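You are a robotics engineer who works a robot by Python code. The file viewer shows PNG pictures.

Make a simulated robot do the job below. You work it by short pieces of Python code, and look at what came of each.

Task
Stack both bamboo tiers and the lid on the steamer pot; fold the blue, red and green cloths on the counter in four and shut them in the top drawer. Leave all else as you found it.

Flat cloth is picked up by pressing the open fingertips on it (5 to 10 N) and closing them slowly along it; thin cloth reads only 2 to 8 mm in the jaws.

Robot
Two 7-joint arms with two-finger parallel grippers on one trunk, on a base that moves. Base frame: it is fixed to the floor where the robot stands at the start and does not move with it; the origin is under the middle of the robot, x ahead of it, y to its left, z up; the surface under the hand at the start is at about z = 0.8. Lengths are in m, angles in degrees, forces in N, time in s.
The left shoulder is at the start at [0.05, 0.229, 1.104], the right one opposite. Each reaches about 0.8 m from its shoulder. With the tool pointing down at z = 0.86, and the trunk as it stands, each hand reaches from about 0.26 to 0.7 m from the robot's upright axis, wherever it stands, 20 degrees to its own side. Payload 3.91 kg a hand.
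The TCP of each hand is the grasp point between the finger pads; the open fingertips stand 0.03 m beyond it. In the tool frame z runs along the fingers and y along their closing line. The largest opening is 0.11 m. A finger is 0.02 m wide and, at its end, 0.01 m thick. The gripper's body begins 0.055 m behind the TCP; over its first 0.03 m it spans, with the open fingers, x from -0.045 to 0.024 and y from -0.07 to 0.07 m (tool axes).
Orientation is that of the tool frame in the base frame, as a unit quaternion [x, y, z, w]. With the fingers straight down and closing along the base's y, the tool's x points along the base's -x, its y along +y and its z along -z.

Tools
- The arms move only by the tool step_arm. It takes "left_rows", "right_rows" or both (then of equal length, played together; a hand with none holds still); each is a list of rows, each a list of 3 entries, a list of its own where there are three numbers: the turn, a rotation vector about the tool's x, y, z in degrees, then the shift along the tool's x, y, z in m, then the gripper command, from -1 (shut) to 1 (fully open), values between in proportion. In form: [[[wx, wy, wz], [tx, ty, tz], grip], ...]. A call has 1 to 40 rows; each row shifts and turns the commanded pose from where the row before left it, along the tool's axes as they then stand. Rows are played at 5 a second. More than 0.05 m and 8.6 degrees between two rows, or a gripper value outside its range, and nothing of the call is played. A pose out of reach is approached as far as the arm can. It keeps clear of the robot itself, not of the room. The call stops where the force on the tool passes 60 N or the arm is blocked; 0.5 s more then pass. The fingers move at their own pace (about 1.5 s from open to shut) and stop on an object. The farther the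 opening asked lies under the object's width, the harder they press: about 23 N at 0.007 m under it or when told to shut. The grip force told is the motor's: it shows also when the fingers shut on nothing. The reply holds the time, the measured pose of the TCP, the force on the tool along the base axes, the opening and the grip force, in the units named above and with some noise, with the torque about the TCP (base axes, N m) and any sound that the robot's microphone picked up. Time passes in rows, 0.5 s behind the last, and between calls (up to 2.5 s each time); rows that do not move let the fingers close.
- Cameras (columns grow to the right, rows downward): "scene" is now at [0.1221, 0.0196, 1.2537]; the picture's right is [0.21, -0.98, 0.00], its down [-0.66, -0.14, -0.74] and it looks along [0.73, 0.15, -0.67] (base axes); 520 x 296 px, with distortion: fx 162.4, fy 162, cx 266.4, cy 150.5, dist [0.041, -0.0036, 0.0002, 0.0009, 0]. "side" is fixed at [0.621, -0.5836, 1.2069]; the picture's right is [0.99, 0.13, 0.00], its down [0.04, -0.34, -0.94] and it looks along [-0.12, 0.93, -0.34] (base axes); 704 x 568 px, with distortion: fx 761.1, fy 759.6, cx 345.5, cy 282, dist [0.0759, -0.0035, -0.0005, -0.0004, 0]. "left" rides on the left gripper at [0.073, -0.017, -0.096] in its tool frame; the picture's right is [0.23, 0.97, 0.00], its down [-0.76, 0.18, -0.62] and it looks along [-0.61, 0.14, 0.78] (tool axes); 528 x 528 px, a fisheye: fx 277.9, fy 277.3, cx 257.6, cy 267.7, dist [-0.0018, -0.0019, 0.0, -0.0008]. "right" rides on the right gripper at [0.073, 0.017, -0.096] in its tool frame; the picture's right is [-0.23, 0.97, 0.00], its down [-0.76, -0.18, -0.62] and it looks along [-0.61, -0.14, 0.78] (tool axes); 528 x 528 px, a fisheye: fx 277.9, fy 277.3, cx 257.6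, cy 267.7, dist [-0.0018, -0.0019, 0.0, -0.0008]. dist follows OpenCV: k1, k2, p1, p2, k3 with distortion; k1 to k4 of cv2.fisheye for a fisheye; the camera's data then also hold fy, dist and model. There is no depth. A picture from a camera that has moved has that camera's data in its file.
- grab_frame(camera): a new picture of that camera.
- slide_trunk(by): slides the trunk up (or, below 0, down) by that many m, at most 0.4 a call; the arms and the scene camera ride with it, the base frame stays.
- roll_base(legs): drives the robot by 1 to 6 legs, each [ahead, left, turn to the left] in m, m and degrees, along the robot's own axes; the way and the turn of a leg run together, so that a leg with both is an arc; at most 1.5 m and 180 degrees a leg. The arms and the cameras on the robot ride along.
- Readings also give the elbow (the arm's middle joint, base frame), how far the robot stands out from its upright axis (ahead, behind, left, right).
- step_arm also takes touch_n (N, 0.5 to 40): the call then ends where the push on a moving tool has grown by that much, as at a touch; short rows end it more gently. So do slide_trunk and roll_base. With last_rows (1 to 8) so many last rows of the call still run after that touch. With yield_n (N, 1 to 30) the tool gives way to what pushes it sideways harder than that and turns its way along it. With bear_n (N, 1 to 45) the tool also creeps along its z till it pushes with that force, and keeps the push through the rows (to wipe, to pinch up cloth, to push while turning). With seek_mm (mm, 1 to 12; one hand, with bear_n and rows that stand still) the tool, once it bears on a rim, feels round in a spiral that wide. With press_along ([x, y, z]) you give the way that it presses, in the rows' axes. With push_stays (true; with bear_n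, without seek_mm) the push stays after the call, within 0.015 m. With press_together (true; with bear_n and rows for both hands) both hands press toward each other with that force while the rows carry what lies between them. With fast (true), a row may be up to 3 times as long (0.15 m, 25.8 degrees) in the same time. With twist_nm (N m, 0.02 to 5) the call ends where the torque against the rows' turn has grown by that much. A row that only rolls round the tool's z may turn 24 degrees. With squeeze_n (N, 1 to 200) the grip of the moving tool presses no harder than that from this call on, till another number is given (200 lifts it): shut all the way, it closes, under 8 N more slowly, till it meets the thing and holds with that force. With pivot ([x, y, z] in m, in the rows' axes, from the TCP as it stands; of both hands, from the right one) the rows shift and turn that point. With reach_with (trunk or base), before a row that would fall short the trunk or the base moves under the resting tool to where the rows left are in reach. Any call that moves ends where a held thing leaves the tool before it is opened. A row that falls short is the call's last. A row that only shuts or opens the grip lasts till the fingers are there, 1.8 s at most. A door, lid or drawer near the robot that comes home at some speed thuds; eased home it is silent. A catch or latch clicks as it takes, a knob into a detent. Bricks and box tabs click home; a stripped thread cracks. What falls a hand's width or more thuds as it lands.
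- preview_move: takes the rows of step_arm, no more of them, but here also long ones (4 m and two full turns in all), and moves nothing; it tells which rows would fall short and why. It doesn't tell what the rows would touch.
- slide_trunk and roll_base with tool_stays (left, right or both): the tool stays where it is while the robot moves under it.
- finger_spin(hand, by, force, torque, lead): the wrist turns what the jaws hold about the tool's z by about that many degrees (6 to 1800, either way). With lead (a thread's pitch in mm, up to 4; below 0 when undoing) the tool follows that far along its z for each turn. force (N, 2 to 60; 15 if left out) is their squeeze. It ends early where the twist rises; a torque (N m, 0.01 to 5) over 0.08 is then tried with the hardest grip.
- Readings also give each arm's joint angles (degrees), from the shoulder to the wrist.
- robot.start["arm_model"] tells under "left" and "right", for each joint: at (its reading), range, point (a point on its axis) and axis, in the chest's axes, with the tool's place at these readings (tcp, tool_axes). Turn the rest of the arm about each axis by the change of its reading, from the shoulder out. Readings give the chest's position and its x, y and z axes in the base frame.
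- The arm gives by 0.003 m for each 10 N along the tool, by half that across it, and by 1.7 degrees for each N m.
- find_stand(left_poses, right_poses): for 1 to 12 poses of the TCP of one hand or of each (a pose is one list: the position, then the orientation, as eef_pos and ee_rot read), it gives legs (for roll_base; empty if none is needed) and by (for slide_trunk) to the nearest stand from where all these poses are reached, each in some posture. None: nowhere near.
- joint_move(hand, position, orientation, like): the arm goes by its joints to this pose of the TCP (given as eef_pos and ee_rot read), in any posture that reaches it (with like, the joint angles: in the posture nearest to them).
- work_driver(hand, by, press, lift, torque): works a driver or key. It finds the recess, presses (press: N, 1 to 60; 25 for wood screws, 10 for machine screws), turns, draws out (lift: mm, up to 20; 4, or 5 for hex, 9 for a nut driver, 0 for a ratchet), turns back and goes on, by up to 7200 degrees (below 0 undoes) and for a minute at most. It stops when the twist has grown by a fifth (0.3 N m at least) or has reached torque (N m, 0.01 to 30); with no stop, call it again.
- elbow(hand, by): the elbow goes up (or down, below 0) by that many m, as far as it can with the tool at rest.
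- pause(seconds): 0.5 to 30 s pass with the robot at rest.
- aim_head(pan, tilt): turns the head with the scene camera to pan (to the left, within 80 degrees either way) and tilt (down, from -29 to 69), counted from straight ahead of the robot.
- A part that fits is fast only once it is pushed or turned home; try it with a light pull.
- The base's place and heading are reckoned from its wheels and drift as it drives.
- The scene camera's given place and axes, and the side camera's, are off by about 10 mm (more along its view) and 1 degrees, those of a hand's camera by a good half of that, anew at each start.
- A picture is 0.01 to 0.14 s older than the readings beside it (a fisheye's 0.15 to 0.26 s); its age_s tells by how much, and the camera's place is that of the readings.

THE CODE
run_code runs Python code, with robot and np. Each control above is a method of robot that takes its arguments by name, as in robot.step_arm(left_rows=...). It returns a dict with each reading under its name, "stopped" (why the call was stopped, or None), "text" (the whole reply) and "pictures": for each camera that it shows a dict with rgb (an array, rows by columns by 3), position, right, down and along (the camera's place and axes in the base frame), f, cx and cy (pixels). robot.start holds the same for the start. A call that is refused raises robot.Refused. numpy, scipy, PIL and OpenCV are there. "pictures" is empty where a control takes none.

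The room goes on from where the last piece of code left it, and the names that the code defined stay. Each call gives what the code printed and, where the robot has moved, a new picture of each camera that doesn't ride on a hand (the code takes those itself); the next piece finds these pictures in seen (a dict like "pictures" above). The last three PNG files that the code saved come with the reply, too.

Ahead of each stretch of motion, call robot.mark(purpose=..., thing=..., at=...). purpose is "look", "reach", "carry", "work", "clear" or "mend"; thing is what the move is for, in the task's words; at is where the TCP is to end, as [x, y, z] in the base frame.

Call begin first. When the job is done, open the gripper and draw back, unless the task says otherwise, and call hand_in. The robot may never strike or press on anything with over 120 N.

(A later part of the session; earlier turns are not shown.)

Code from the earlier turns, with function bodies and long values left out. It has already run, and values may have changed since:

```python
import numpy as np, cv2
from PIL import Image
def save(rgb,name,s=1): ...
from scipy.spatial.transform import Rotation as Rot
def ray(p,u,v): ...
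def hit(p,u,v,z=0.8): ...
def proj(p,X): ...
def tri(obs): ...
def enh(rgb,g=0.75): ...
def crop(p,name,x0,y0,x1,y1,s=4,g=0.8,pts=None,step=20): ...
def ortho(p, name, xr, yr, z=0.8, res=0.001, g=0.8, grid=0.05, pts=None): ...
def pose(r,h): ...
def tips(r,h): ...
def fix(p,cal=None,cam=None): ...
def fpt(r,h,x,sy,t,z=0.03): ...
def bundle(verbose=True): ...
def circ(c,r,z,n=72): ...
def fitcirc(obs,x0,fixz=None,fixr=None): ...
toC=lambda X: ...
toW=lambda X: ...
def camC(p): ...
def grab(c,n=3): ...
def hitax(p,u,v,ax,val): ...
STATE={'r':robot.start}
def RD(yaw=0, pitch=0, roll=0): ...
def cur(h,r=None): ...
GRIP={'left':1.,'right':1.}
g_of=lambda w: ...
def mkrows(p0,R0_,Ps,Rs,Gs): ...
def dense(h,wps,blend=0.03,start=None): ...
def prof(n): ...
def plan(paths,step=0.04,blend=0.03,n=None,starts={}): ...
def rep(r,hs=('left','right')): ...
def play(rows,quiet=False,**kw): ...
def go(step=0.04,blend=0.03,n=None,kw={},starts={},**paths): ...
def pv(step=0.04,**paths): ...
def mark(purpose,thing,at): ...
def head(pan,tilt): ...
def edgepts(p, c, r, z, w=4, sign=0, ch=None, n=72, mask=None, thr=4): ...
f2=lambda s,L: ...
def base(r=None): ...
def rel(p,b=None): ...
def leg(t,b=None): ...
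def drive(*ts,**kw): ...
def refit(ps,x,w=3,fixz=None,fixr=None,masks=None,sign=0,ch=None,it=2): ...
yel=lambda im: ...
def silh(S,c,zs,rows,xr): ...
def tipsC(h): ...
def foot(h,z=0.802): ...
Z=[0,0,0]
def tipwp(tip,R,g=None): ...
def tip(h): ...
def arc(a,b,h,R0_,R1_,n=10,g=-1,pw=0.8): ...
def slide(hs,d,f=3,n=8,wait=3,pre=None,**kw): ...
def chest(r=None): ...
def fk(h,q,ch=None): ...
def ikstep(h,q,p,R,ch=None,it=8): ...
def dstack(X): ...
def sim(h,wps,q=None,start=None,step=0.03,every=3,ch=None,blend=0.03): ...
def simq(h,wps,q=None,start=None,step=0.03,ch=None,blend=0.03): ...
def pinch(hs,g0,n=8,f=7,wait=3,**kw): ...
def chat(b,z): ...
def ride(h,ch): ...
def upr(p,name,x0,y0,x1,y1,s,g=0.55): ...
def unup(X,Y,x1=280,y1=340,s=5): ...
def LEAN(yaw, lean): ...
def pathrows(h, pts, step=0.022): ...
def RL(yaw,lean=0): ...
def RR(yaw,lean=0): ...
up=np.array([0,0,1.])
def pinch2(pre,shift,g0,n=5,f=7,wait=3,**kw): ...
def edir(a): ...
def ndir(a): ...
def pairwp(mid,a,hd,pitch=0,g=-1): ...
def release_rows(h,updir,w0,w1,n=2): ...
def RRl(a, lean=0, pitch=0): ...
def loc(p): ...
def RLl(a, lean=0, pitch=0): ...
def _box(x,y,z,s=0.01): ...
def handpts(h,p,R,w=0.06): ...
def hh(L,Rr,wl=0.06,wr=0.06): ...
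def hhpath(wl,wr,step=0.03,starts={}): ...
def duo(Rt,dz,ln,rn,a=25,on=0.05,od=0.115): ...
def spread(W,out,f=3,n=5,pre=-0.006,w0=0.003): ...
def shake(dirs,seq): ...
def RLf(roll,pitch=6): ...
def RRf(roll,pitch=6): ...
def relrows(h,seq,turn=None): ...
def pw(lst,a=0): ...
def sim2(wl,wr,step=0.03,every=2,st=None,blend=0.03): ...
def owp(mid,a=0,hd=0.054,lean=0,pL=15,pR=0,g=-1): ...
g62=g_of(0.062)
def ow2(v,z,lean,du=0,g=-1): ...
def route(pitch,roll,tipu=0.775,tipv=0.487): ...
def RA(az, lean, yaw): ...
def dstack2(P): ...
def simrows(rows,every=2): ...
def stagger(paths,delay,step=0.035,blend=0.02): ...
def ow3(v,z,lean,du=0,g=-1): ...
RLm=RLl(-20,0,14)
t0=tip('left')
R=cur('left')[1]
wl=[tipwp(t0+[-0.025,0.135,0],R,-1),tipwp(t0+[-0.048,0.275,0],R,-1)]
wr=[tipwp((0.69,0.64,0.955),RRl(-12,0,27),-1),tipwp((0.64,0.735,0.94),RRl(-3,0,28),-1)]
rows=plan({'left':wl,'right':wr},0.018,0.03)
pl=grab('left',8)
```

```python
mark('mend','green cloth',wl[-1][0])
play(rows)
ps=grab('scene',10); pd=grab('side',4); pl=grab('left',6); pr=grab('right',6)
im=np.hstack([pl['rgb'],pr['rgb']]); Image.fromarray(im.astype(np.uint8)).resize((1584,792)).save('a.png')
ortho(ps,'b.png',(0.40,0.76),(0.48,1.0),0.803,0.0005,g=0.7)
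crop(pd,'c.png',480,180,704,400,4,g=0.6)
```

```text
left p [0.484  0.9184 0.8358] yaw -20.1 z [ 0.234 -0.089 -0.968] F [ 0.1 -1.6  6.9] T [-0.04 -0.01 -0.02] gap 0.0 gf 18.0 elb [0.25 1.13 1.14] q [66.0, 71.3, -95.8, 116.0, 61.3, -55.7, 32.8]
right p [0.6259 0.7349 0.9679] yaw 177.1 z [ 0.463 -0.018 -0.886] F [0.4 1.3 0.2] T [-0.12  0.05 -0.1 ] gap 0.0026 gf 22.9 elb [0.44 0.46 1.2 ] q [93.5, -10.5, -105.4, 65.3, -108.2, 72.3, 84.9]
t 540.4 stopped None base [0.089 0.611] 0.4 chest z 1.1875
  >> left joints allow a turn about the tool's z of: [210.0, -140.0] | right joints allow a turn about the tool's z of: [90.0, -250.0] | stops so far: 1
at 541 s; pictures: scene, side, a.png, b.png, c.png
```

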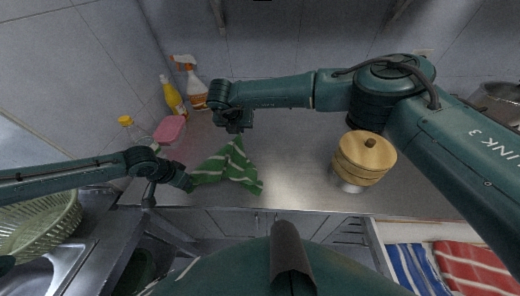

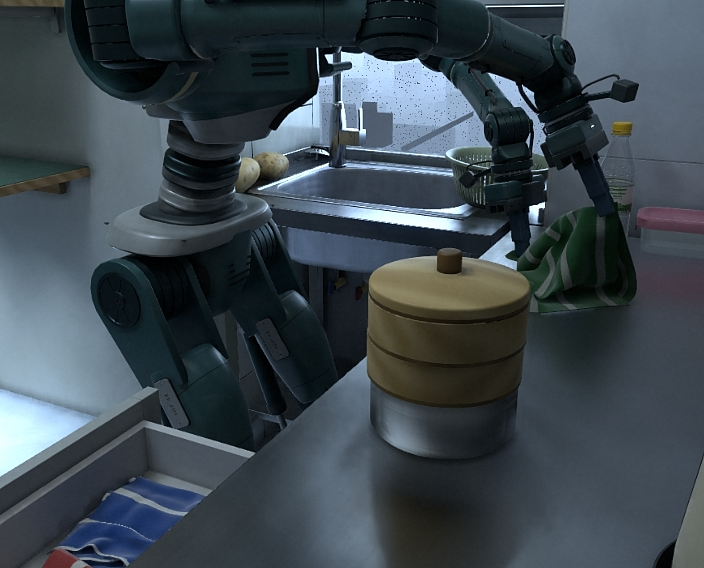

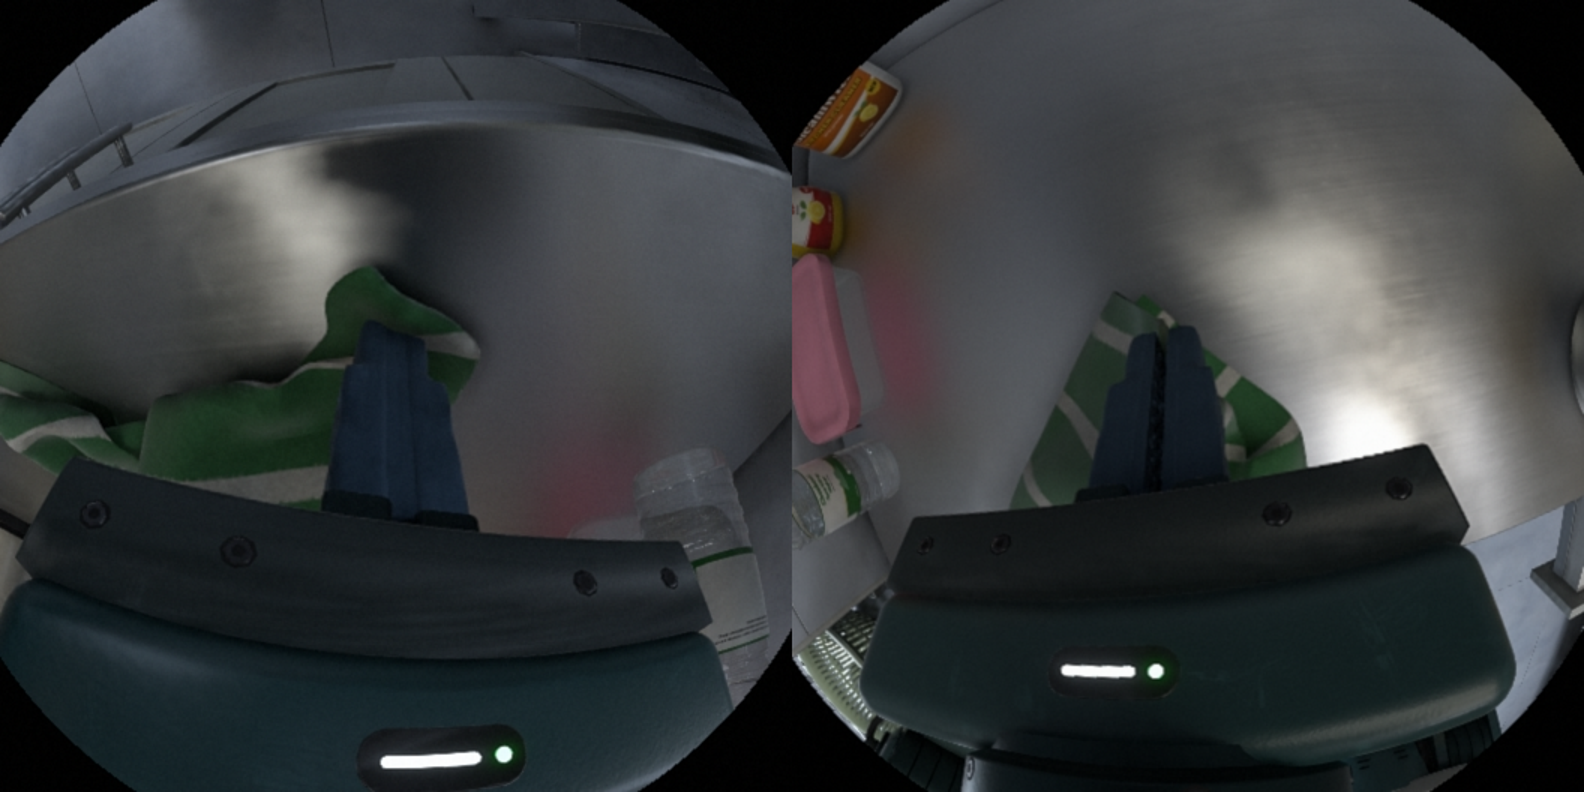

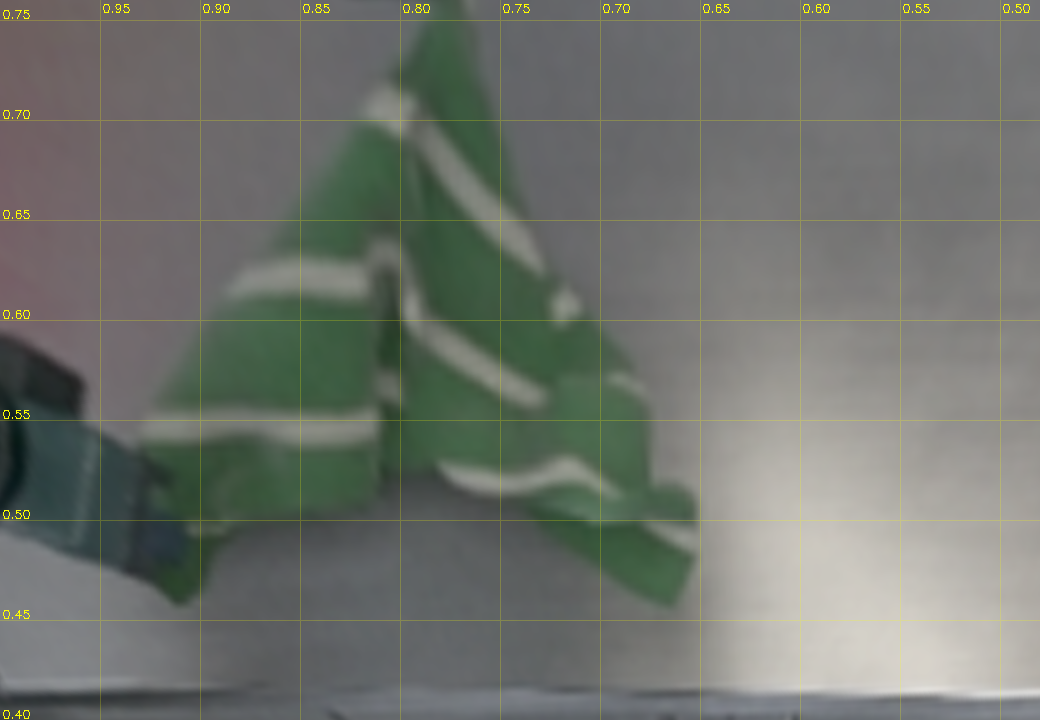

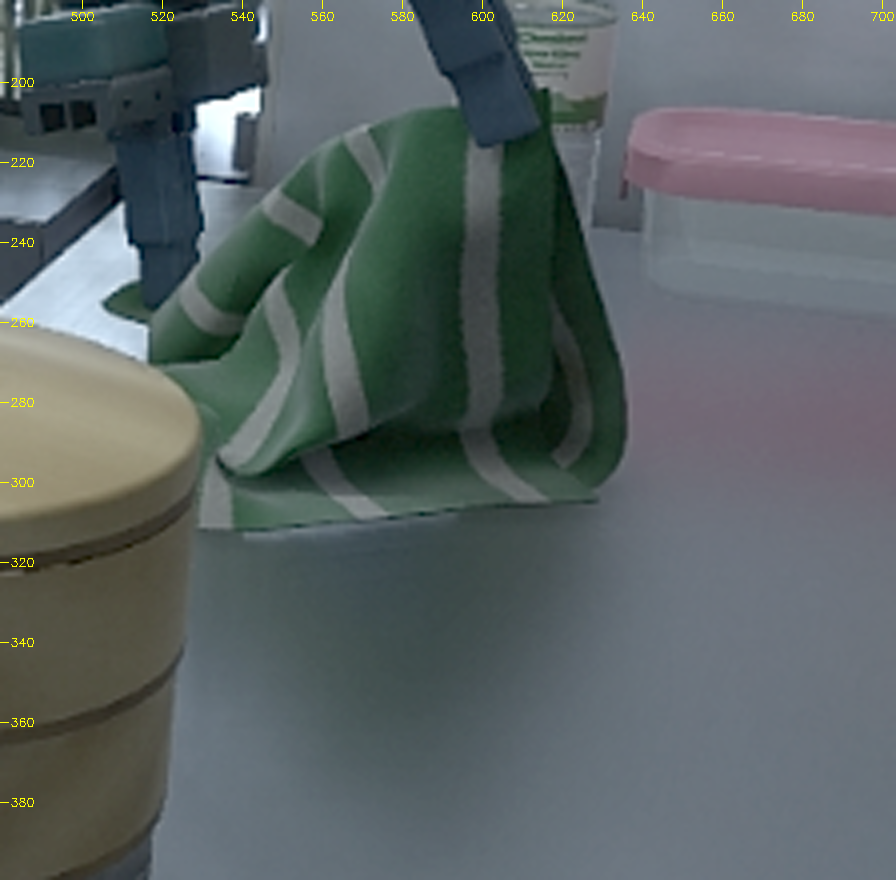

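```python
wr=[tipwp((0.668,0.738,0.868),RRl(-3,0,28),-1)]
r1=plan({'right':wr},0.025,0.02); st={'right':wr[-1][:2]}
r1['right']+= [[Z,Z,g_of(0.025)]]
GRIP_old=dict(GRIP); GRIP['right']=g_of(0.025)
wr=[tipwp((0.655,0.73,0.905),RRl(-8,0,24),g_of(0.035)),tipwp((0.53,0.69,0.905),RRl(-28,0,6),g62),tipwp((0.485,0.685,0.86),RRl(-34,0,0),g62)]
wl=[tipwp((0.488,0.917,0.835),RLl(-18,0,12),-1),tipwp((0.487,0.905,0.86),RLl(-8,0,6),g62)]
r2=plan({'right':wr,'left':wl},0.03,0.02,starts=st); GRIP.update(GRIP_old)
rows={'right':r1['right']+r2['right'],'left':[[Z,Z,-1]]*len(r1['right'])+r2['left']}
simrows(rows,3); print(robot.preview_move(left_rows=rows['left'],right_rows=rows['right'])['text'])
mark('mend','green cloth',wr[-1][0])
play(rows)
ps=grab('scene',10); pl=grab('left',6); pr=grab('right',6)
im=np.hstack([pl['rgb'],pr['rgb']]); Image.fromarray(im.astype(np.uint8)).resize((1584,792)).save('a.png')
ortho(pl,'b.png',(0.41,0.65),(0.74,1.0),0.803,0.0003,g=0.6,pts=foot('left'))
ortho(pr,'c.png',(0.41,0.65),(0.58,0.84),0.803,0.0003,g=0.6,pts=foot('right'))
```

```text
1 L [0.484 0.918 0.836] [ 66  71 -96 116  61 -56  33] R [0.629 0.735 0.959] [  92  -11 -106   64 -109   71   84] aa 0.133 ah 0.106 hh 0.104 stack 0.182 err 0.000
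4 L [0.484 0.918 0.836] [ 66  71 -96 116  61 -56  33] R [0.65  0.738 0.904] [  85  -15 -109   52 -111   66   80] aa 0.124 ah 0.113 hh 0.097 stack 0.158 err 0.000
7 L [0.484 0.918 0.839] [ 66  71 -96 116  62 -56  33] R [0.651 0.737 0.903] [  85  -16 -109   51 -110   66   80] aa 0.124 ah 0.115 hh 0.099 stack 0.158 err 0.000
10 L [0.483 0.918 0.863] [ 69  72 -94 118  66 -63  34] R [0.609 0.72  0.933] [  89  -10 -104   62 -104   76   90] aa 0.121 ah 0.102 hh 0.087 stack 0.165 err 0.000
13 L [0.483 0.912 0.878] [ 71  70 -93 118  69 -68  39] R [0.544 0.697 0.934] [  89   -3 -101   77  -97   81  107] aa 0.115 ah 0.090 hh 0.062 stack 0.153 err 0.000
16 L [0.484 0.906 0.888] [ 73  68 -92 118  71 -73  44] R [0.491 0.686 0.897] [  84    2 -101   86  -97   79  119] aa 0.113 ah 0.094 hh 0.064 stack 0.123 err 0.000
17 L [0.484 0.905 0.89 ] [ 73  68 -92 118  72 -73  44] R [0.485 0.685 0.89 ] [  83    2 -101   87  -97   78  120] aa 0.114 ah 0.096 hh 0.066 stack 0.118 err 0.000
min arm-arm 0.113 arm-hand 0.089 hand-hand 0.060 stack 0.118 err 0.000
every row is in reach
right p [0.485  0.6861 0.8895] yaw 145.8 z [ 0.002 -0.004 -1.   ] F [0.3 0.3 0. ] T [-0.06  0.05  0.01] gap 0.0618 gf 0.0 elb [0.45 0.4  1.15] q [83.3, 1.9, -102.0, 86.8, -96.2, 77.7, 120.7]
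left p [0.4841 0.9068 0.8872] yaw -7.9 z [ 0.1   -0.013 -0.995] F [-0.   0.1  0.3] T [ 0.    0.   -0.02] gap 0.0622 gf 0.0 elb [0.27 1.12 1.15] q [74.8, 67.9, -94.0, 117.4, 72.1, -72.5, 44.5]
t 544.9 stopped None base [0.089 0.611] 0.4 chest z 1.1871
  >> left joints allow a turn about the tool's z of: [220.0, -130.0] | right joints allow a turn about the tool's z of: [50.0, -290.0] | stops so far: 1
at 545 s; pictures: scene, side, a.png, b.png, c.png
```

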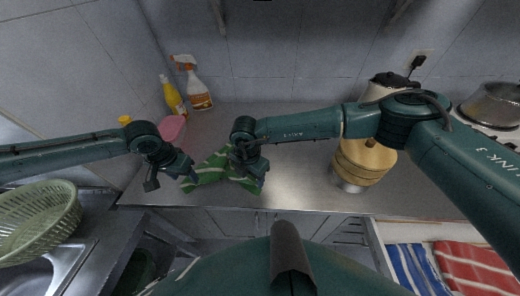

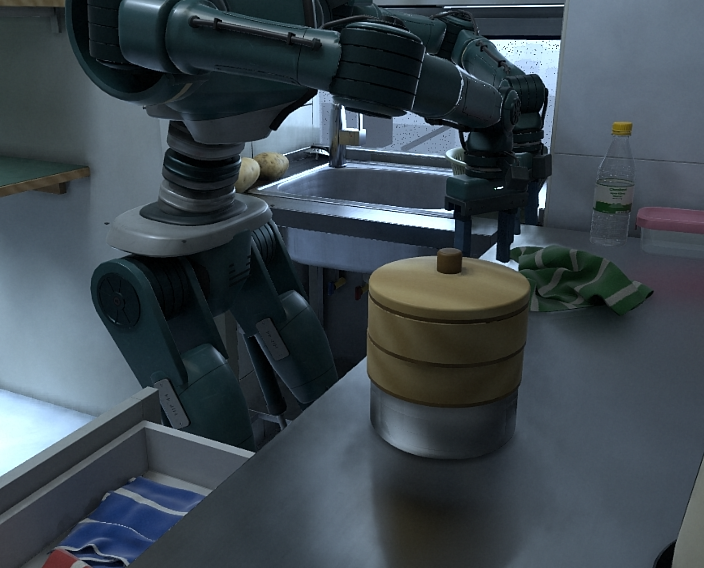

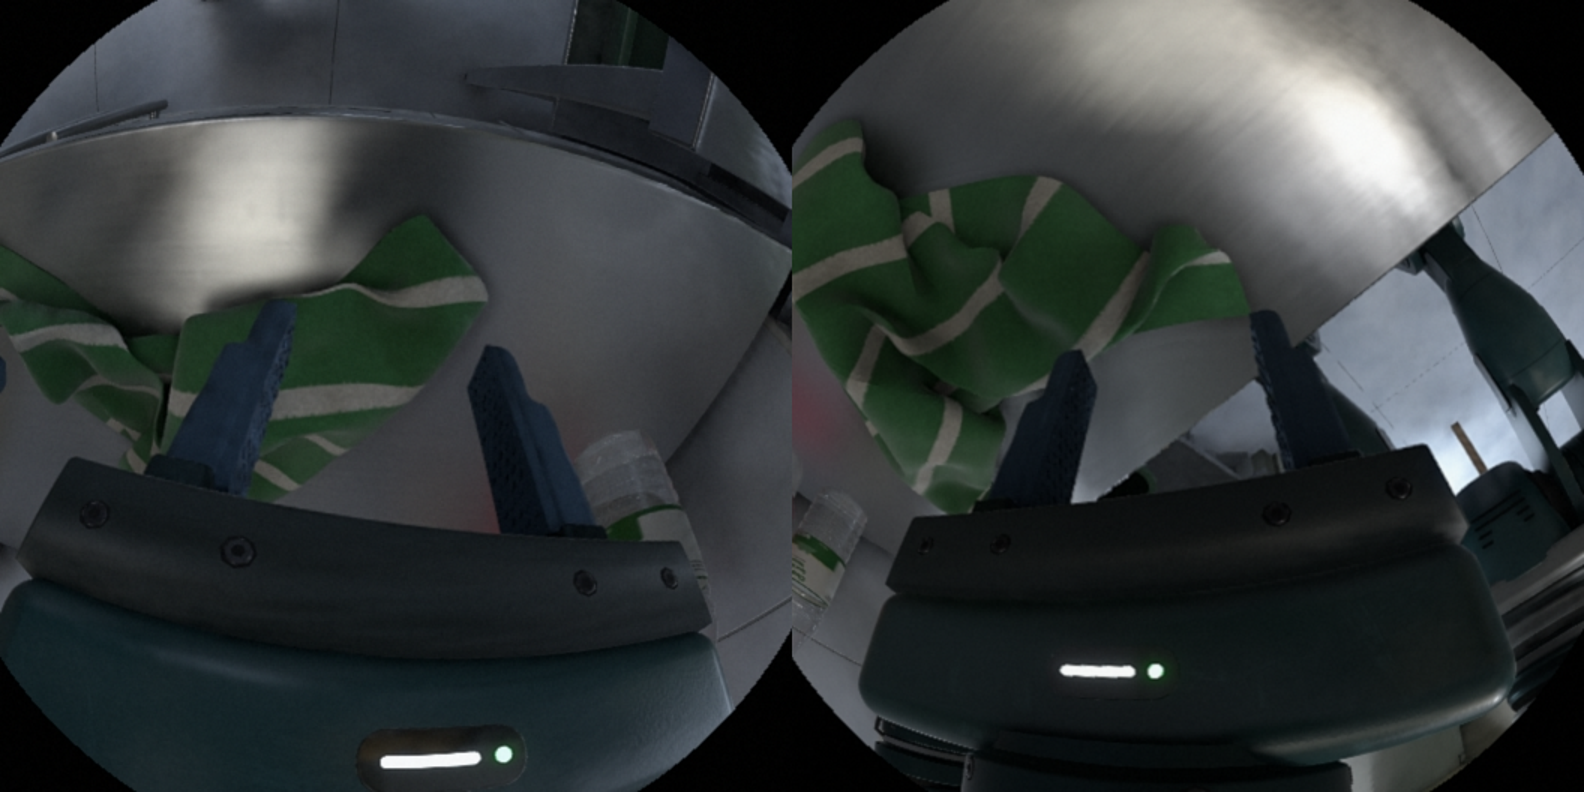

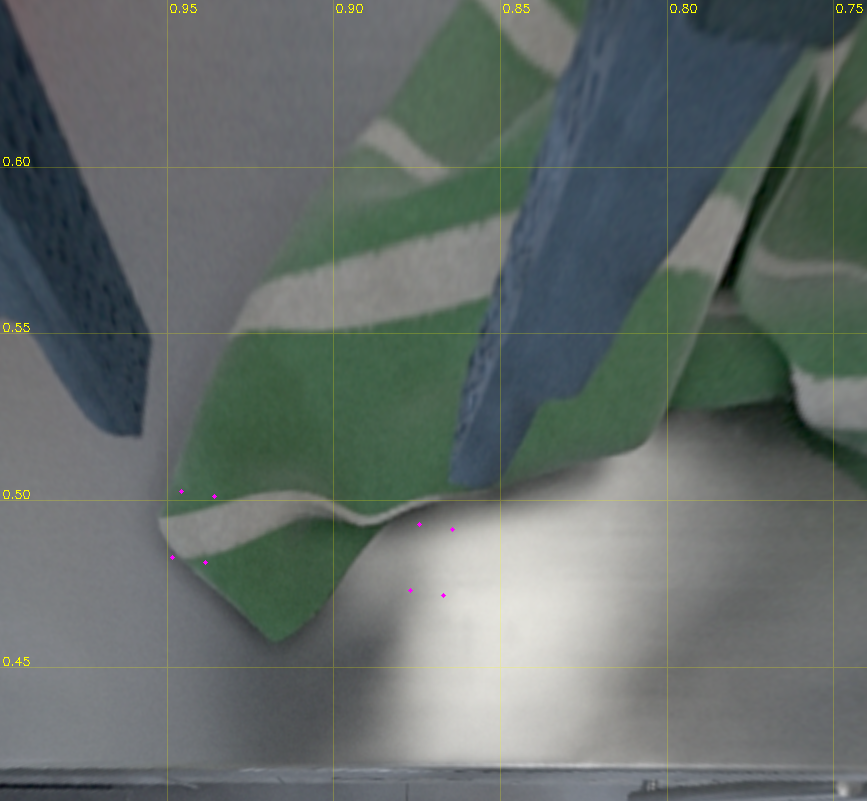

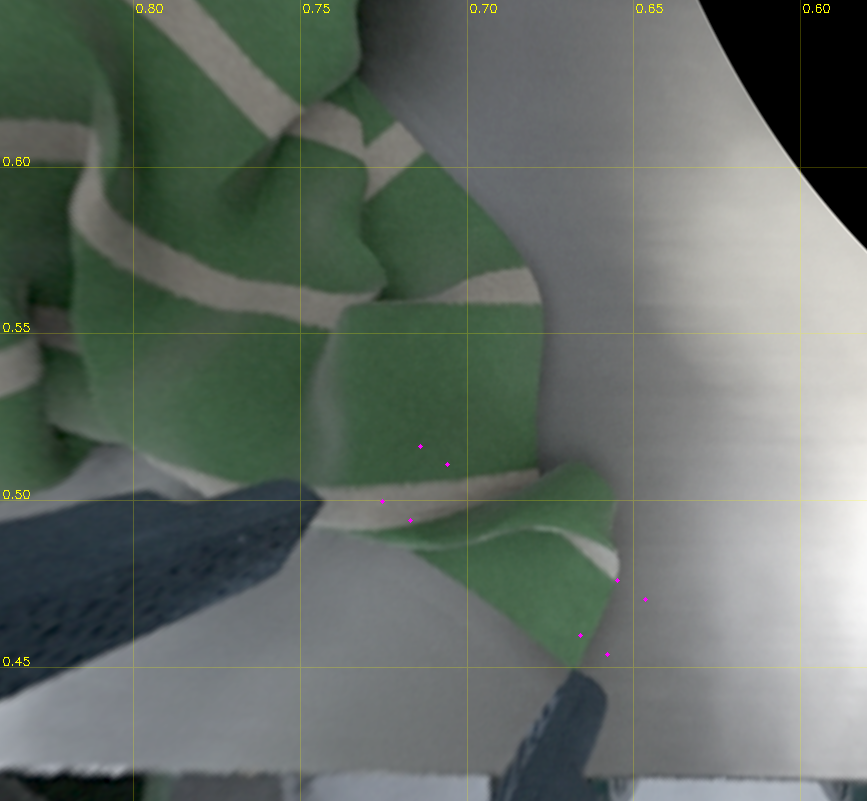

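```python
pl=grab('left',14); pr=grab('right',10)
crop(pl,'a.png',200,125,345,285,7,g=0.55,step=20)
crop(pr,'b.png',190,130,330,260,7,g=0.55,step=20)
plN=pl; prN=pr
```

```text
at 545 s; pictures: a.png, b.png
```

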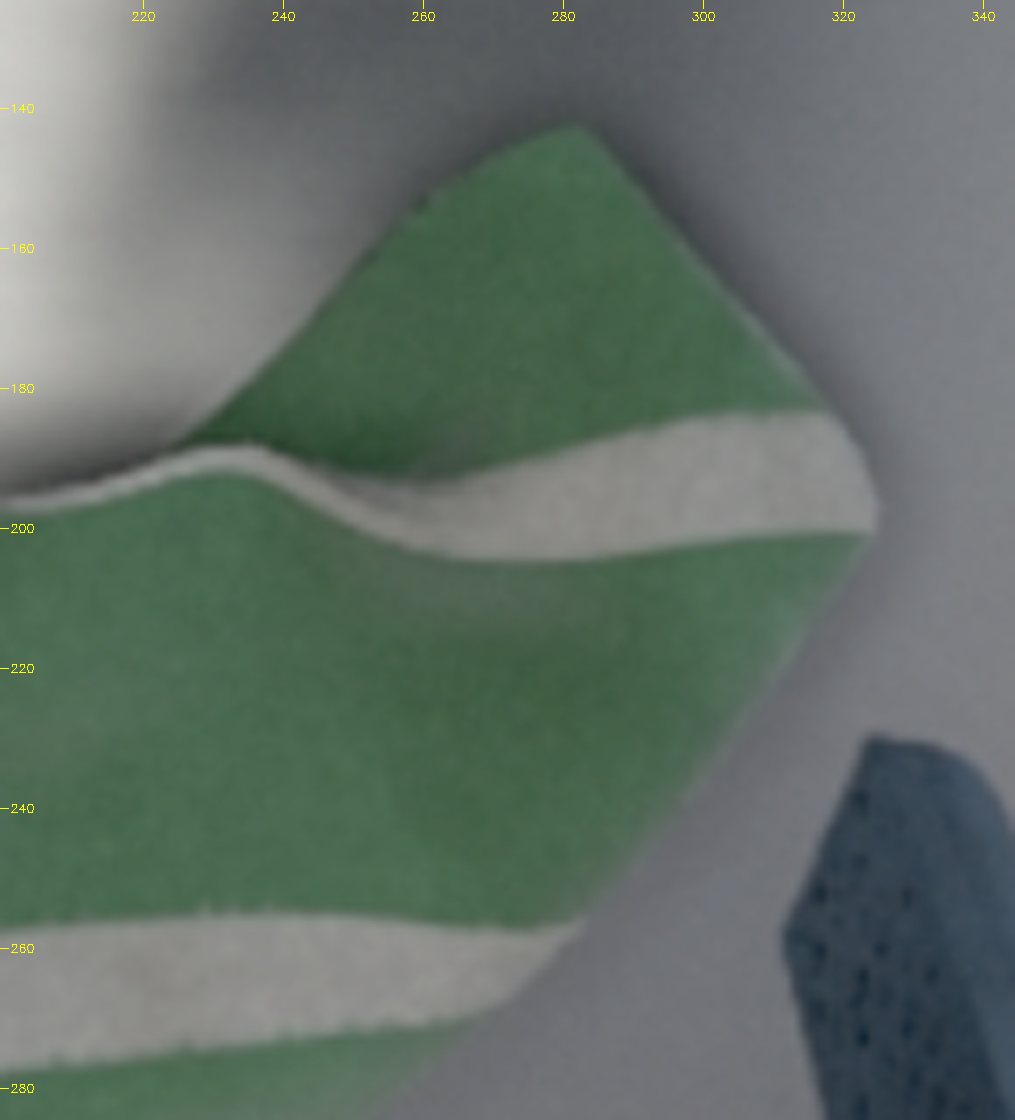

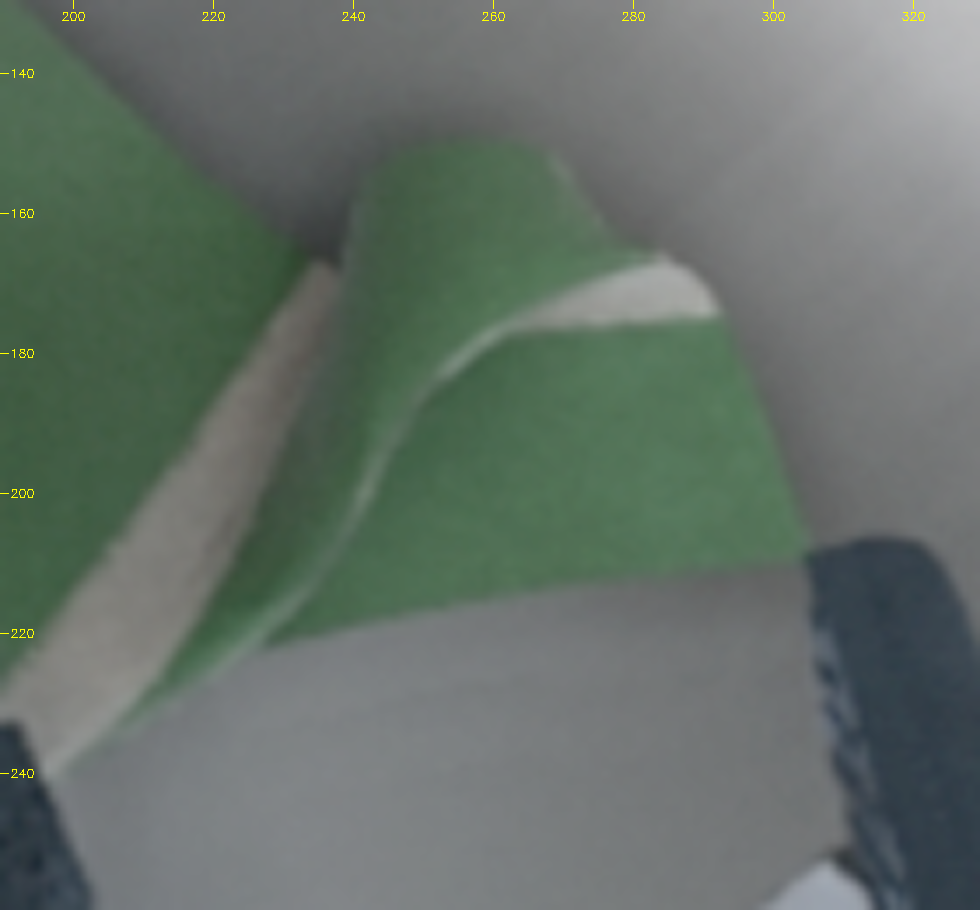

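```python
def edgewp(c,R,w,g):
    s=-np.sign(R[2,1]); return (np.array(c,float)-R@np.array([0,s*(w/2+0.01),0.03]),R,g)
def edgept(h,w=0.062):
    p,R=cur(h); s=-np.sign(R[2,1]); return p+R@np.array([0,s*(w/2+0.01),0.03])
RLa=RLl(-8,-16,0); RRa=RRl(-34,18,0)
cL=np.array([0.476,0.921,0.]); cR=np.array([0.4635,0.675,0.])
wl=[edgewp(cL+[0,0,0.835],RLa,0.062,g62),edgewp(cL+[0,0,0.811],RLa,0.062,g62)]
wr=[edgewp(cR+[-0.004,-0.003,0.835],RRa,0.062,g62),edgewp(cR+[0,0,0.809],RRa,0.062,g62)]
rows=plan({'left':wl,'right':wr},0.02,0.01); simrows(rows,0); print(robot.preview_move(left_rows=rows['left'],right_rows=rows['right'])['text'])
mark('mend','green cloth',wr[-1][0])
play(rows)
pl=grab('left',6); pr=grab('right',6)
def edgepts(h,w=0.062):
    p,R=cur(h); s=-np.sign(R[2,1]); P=np.array([p+R@np.array([x,s*(w/2+0.01),0.03]) for x in (-0.01,0,0.01)]); P[:,2]=0.803; return P
print(edgept('left'),edgept('right'))
ortho(pl,'b.png',(0.42,0.56),(0.82,0.98),0.803,0.0002,g=0.6,pts=edgepts('left'))
ortho(pr,'c.png',(0.42,0.56),(0.62,0.78),0.803,0.0002,g=0.6,pts=edgepts('right'));
```

```text
min arm-arm 0.116 arm-hand 0.097 hand-hand 0.066 stack 0.089 err 0.000
every row is in reach
left p [0.471  0.8903 0.8514] yaw -8.1 z [-0.041 -0.271 -0.962] F [0.  0.  0.4] T [ 0.02 -0.   -0.01] gap 0.0622 gf 0.0 elb [0.26 1.12 1.14] q [68.1, 67.9, -92.7, 109.2, 88.6, -62.6, 30.1]
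right p [0.4804 0.7    0.8504] yaw 146.0 z [ 0.174  0.26  -0.95 ] F [0.7 0.3 0.6] T [-0.07  0.13  0.03] gap 0.0618 gf 0.0 elb [0.44 0.36 1.11] q [77.1, 8.2, -105.1, 96.7, -117.3, 60.8, 131.0]
t 547.2 stopped None base [0.089 0.611] 0.4 chest z 1.1871
  >> left joints allow a turn about the tool's z of: [200.0, -140.0] | right joints allow a turn about the tool's z of: [80.0, -310.0] | stops so far: 1
[0.47534442 0.92121234 0.8113053 ] [0.46389968 0.6754708  0.8090824 ]
at 547 s; pictures: scene, side, b.png, c.png
```

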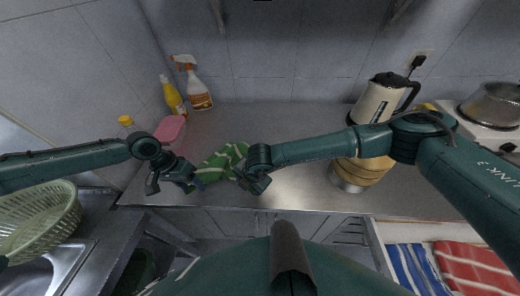

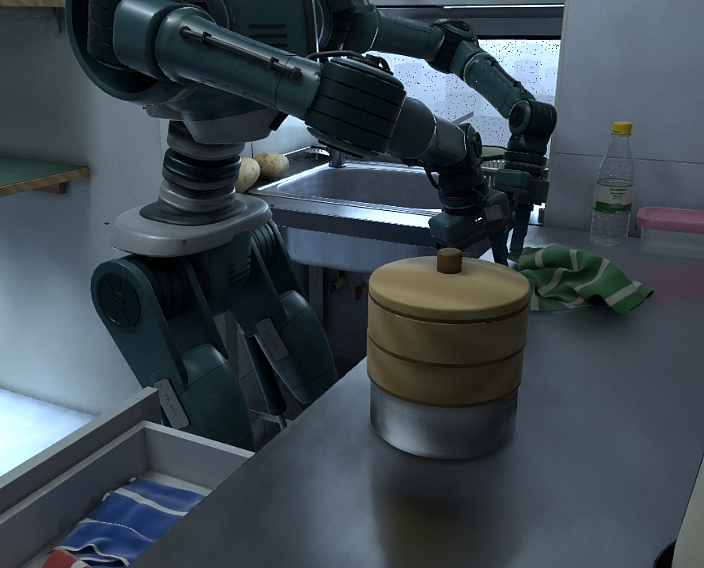

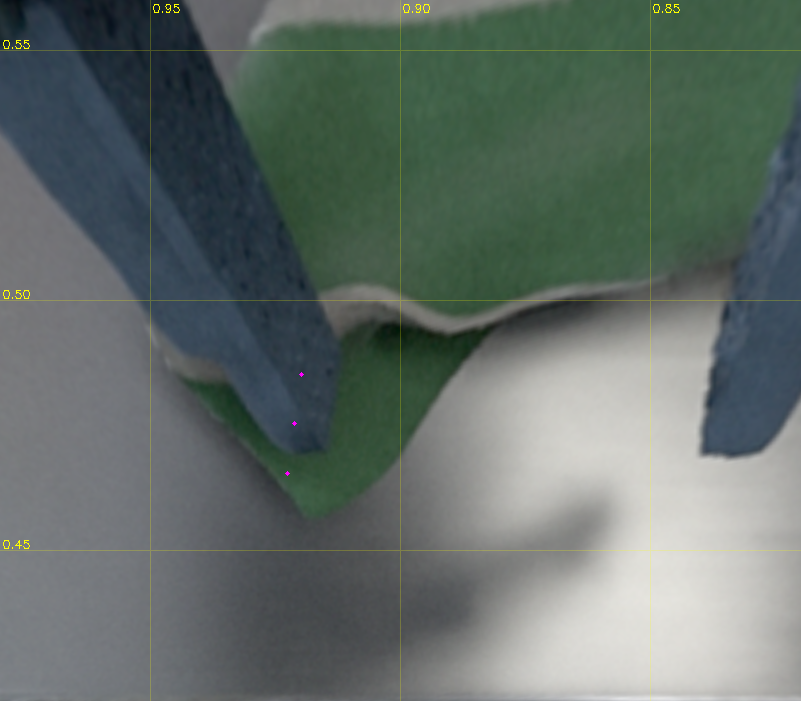

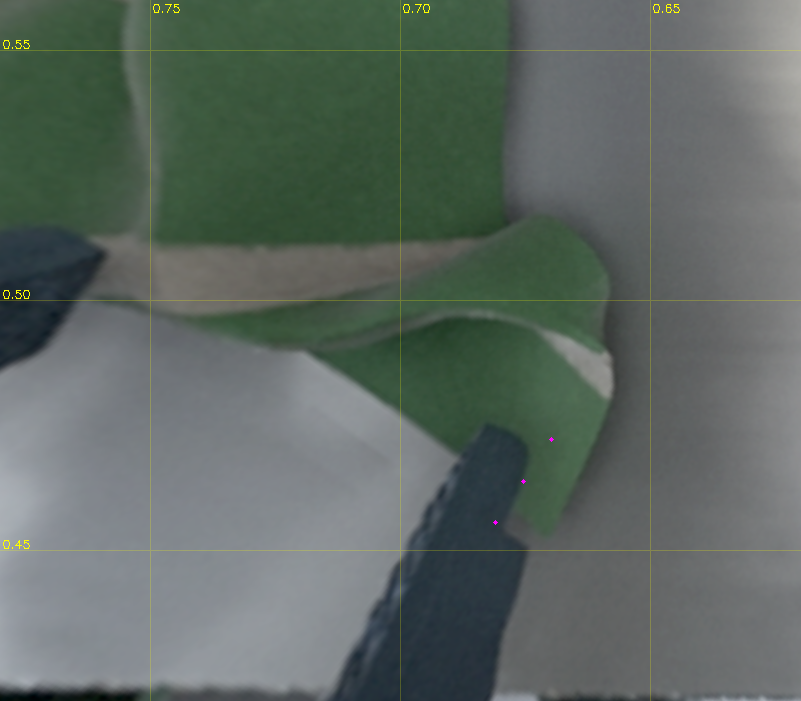

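```python
pre={'left':np.array([0,0,-0.0055]),'right':np.array([0.005,-0.002,-0.0055])}
st={h:(cur(h)[0]+pre[h],cur(h)[1]) for h in pre}
eL=edgept('left')+pre['left']; eR=edgept('right')+pre['right']
wl=[edgewp(eL+[-0.016,0.012,0],RLl(-14,-16,0),0.062,g62)]
wr=[edgewp(eR+[-0.010,-0.073,0],RRl(-12,18,0),0.062,g62)]
r2=plan({'left':wl,'right':wr},0.012,0.01,starts=st)
rows={h:[[Z,(cur(h)[1].T@pre[h]).tolist(),g62]]+[[Z,Z,g62]]*3+r2[h] for h in pre}
simrows(rows,0)
mark('mend','green cloth',wr[-1][0])
r=play(rows,bear_n=5)
print(edgept('left'),edgept('right'))
ps=grab('scene',10); pl=grab('left',6); pr=grab('right',6)
im=np.hstack([pl['rgb'],pr['rgb']]); Image.fromarray(im.astype(np.uint8)).resize((1584,792)).save('a.png')
ortho(pl,'b.png',(0.41,0.62),(0.72,1.0),0.803,0.0003,g=0.6,pts=foot('left'))
ortho(pr,'c.png',(0.41,0.62),(0.55,0.83),0.803,0.0003,g=0.6,pts=foot('right'));
```

```text
min arm-arm 0.173 arm-hand 0.135 hand-hand 0.072 stack 0.081 err 0.000
left p [0.453  0.9015 0.8447] yaw -14.2 z [-0.059 -0.265 -0.962] F [ 0.9 -0.6  4.1] T [ 0.13 -0.07 -0.04] gap 0.0622 gf 0.1 elb [0.25 1.13 1.14] q [66.5, 70.6, -93.0, 110.9, 88.2, -62.3, 23.1]
right p [0.4665 0.6321 0.8447] yaw 168.5 z [ 0.07   0.303 -0.951] F [ 1.1  2.7 10.3] T [-0.27  0.16  0.05] gap 0.0607 gf 0.0 elb [0.43 0.29 1.13] q [79.2, 21.2, -108.5, 105.5, -110.9, 53.9, 102.5]
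t 551.1 stopped None base [0.089 0.611] 0.4 chest z 1.1871
  >> left joints allow a turn about the tool's z of: [190.0, -150.0] | right joints allow a turn about the tool's z of: [120.0, -280.0] | stops so far: 1
[0.46086773 0.93183448 0.80469753] [0.46085581 0.60295428 0.80345361]
at 551 s; pictures: scene, side, a.png, b.png, c.png
```

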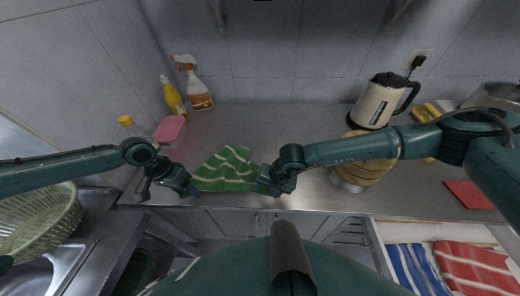

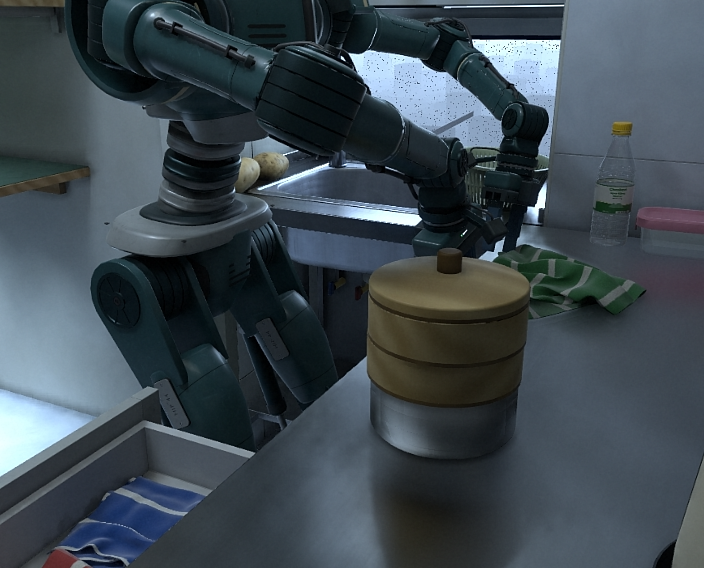

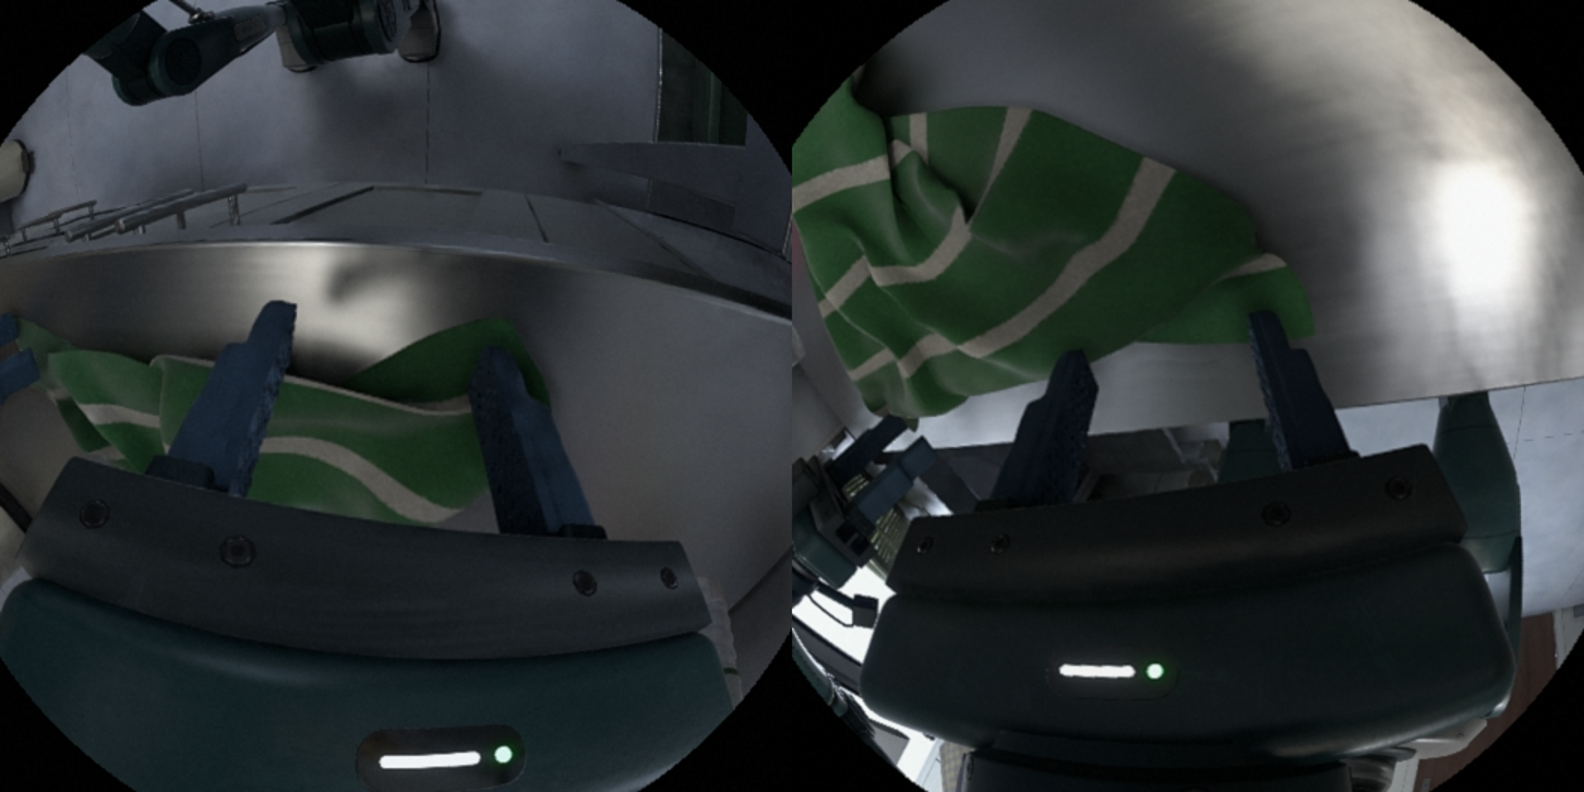

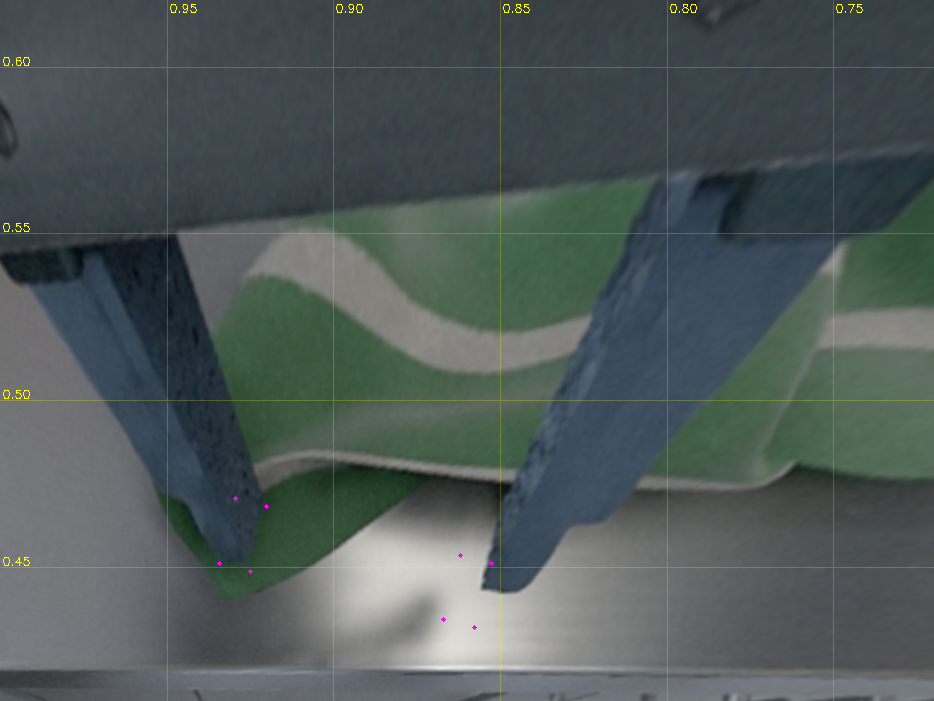

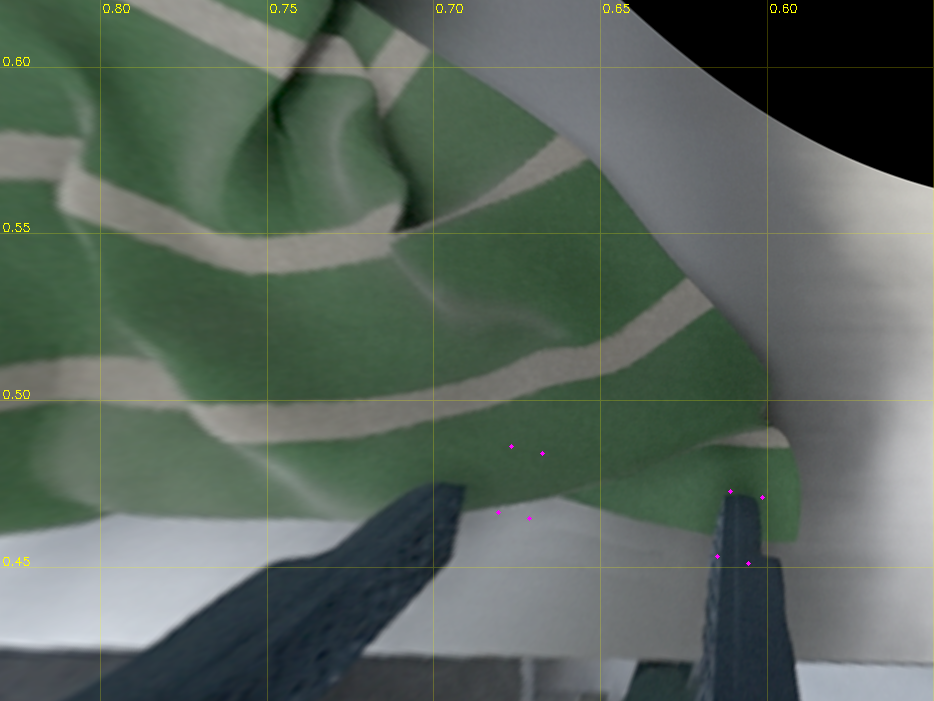

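```python
RLa=RLl(-4,-14,0); RRa=RRl(-4,16,0)
cL=np.array([0.548,0.899,0.]); cR=np.array([0.553,0.662,0.])
eL=edgept('left'); eR=edgept('right')
wl=[edgewp(eL+[0.003,0,0.028],cur('left')[1],0.062,g62),edgewp(cL+[-0.01,0.003,0.845],RLa,0.062,g62),edgewp(cL+[0,0,0.813],RLa,0.062,g62)]
wr=[edgewp(eR+[0.003,0,0.028],cur('right')[1],0.062,g62),edgewp(cR+[-0.01,-0.005,0.843],RRa,0.062,g62),edgewp(cR+[0,0,0.811],RRa,0.062,g62)]
rows=plan({'left':wl,'right':wr},0.025,0.012); simrows(rows,0); print(robot.preview_move(left_rows=rows['left'],right_rows=rows['right'])['text'])
mark('mend','green cloth',wr[-1][0])
play(rows)
print(edgept('left'),edgept('right'))
pl=grab('left',4); pr=grab('right',4)
im=np.hstack([pl['rgb'],pr['rgb']]); Image.fromarray(im.astype(np.uint8)).resize((1584,792)).save('a.png')
```

```text
min arm-arm 0.151 arm-hand 0.126 hand-hand 0.066 stack 0.085 err 0.000
every row is in reach
left p [0.5444 0.8673 0.8492] yaw -3.7 z [-0.027 -0.241 -0.97 ] F [-0.1 -0.1  0.3] T [ 0.04 -0.   -0.01] gap 0.0622 gf 0.1 elb [0.32 1.09 1.12] q [70.0, 54.9, -90.7, 94.1, 89.5, -66.4, 32.9]
right p [0.555  0.6912 0.8456] yaw 175.6 z [ 0.014  0.272 -0.962] F [0.6 0.1 0.4] T [-0.06  0.11  0.03] gap 0.0618 gf 0.1 elb [0.44 0.37 1.12] q [77.6, 5.8, -102.7, 74.3, -93.4, 58.3, 73.4]
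t 553.3 stopped None base [0.089 0.611] 0.4 chest z 1.1875
  >> left joints allow a turn about the tool's z of: [200.0, -140.0] | right joints allow a turn about the tool's z of: [100.0, -240.0] | stops so far: 1
[0.54621175 0.8997435  0.81017006] [0.55236425 0.66002987 0.80556669]
at 553 s; pictures: scene, side, a.png
```

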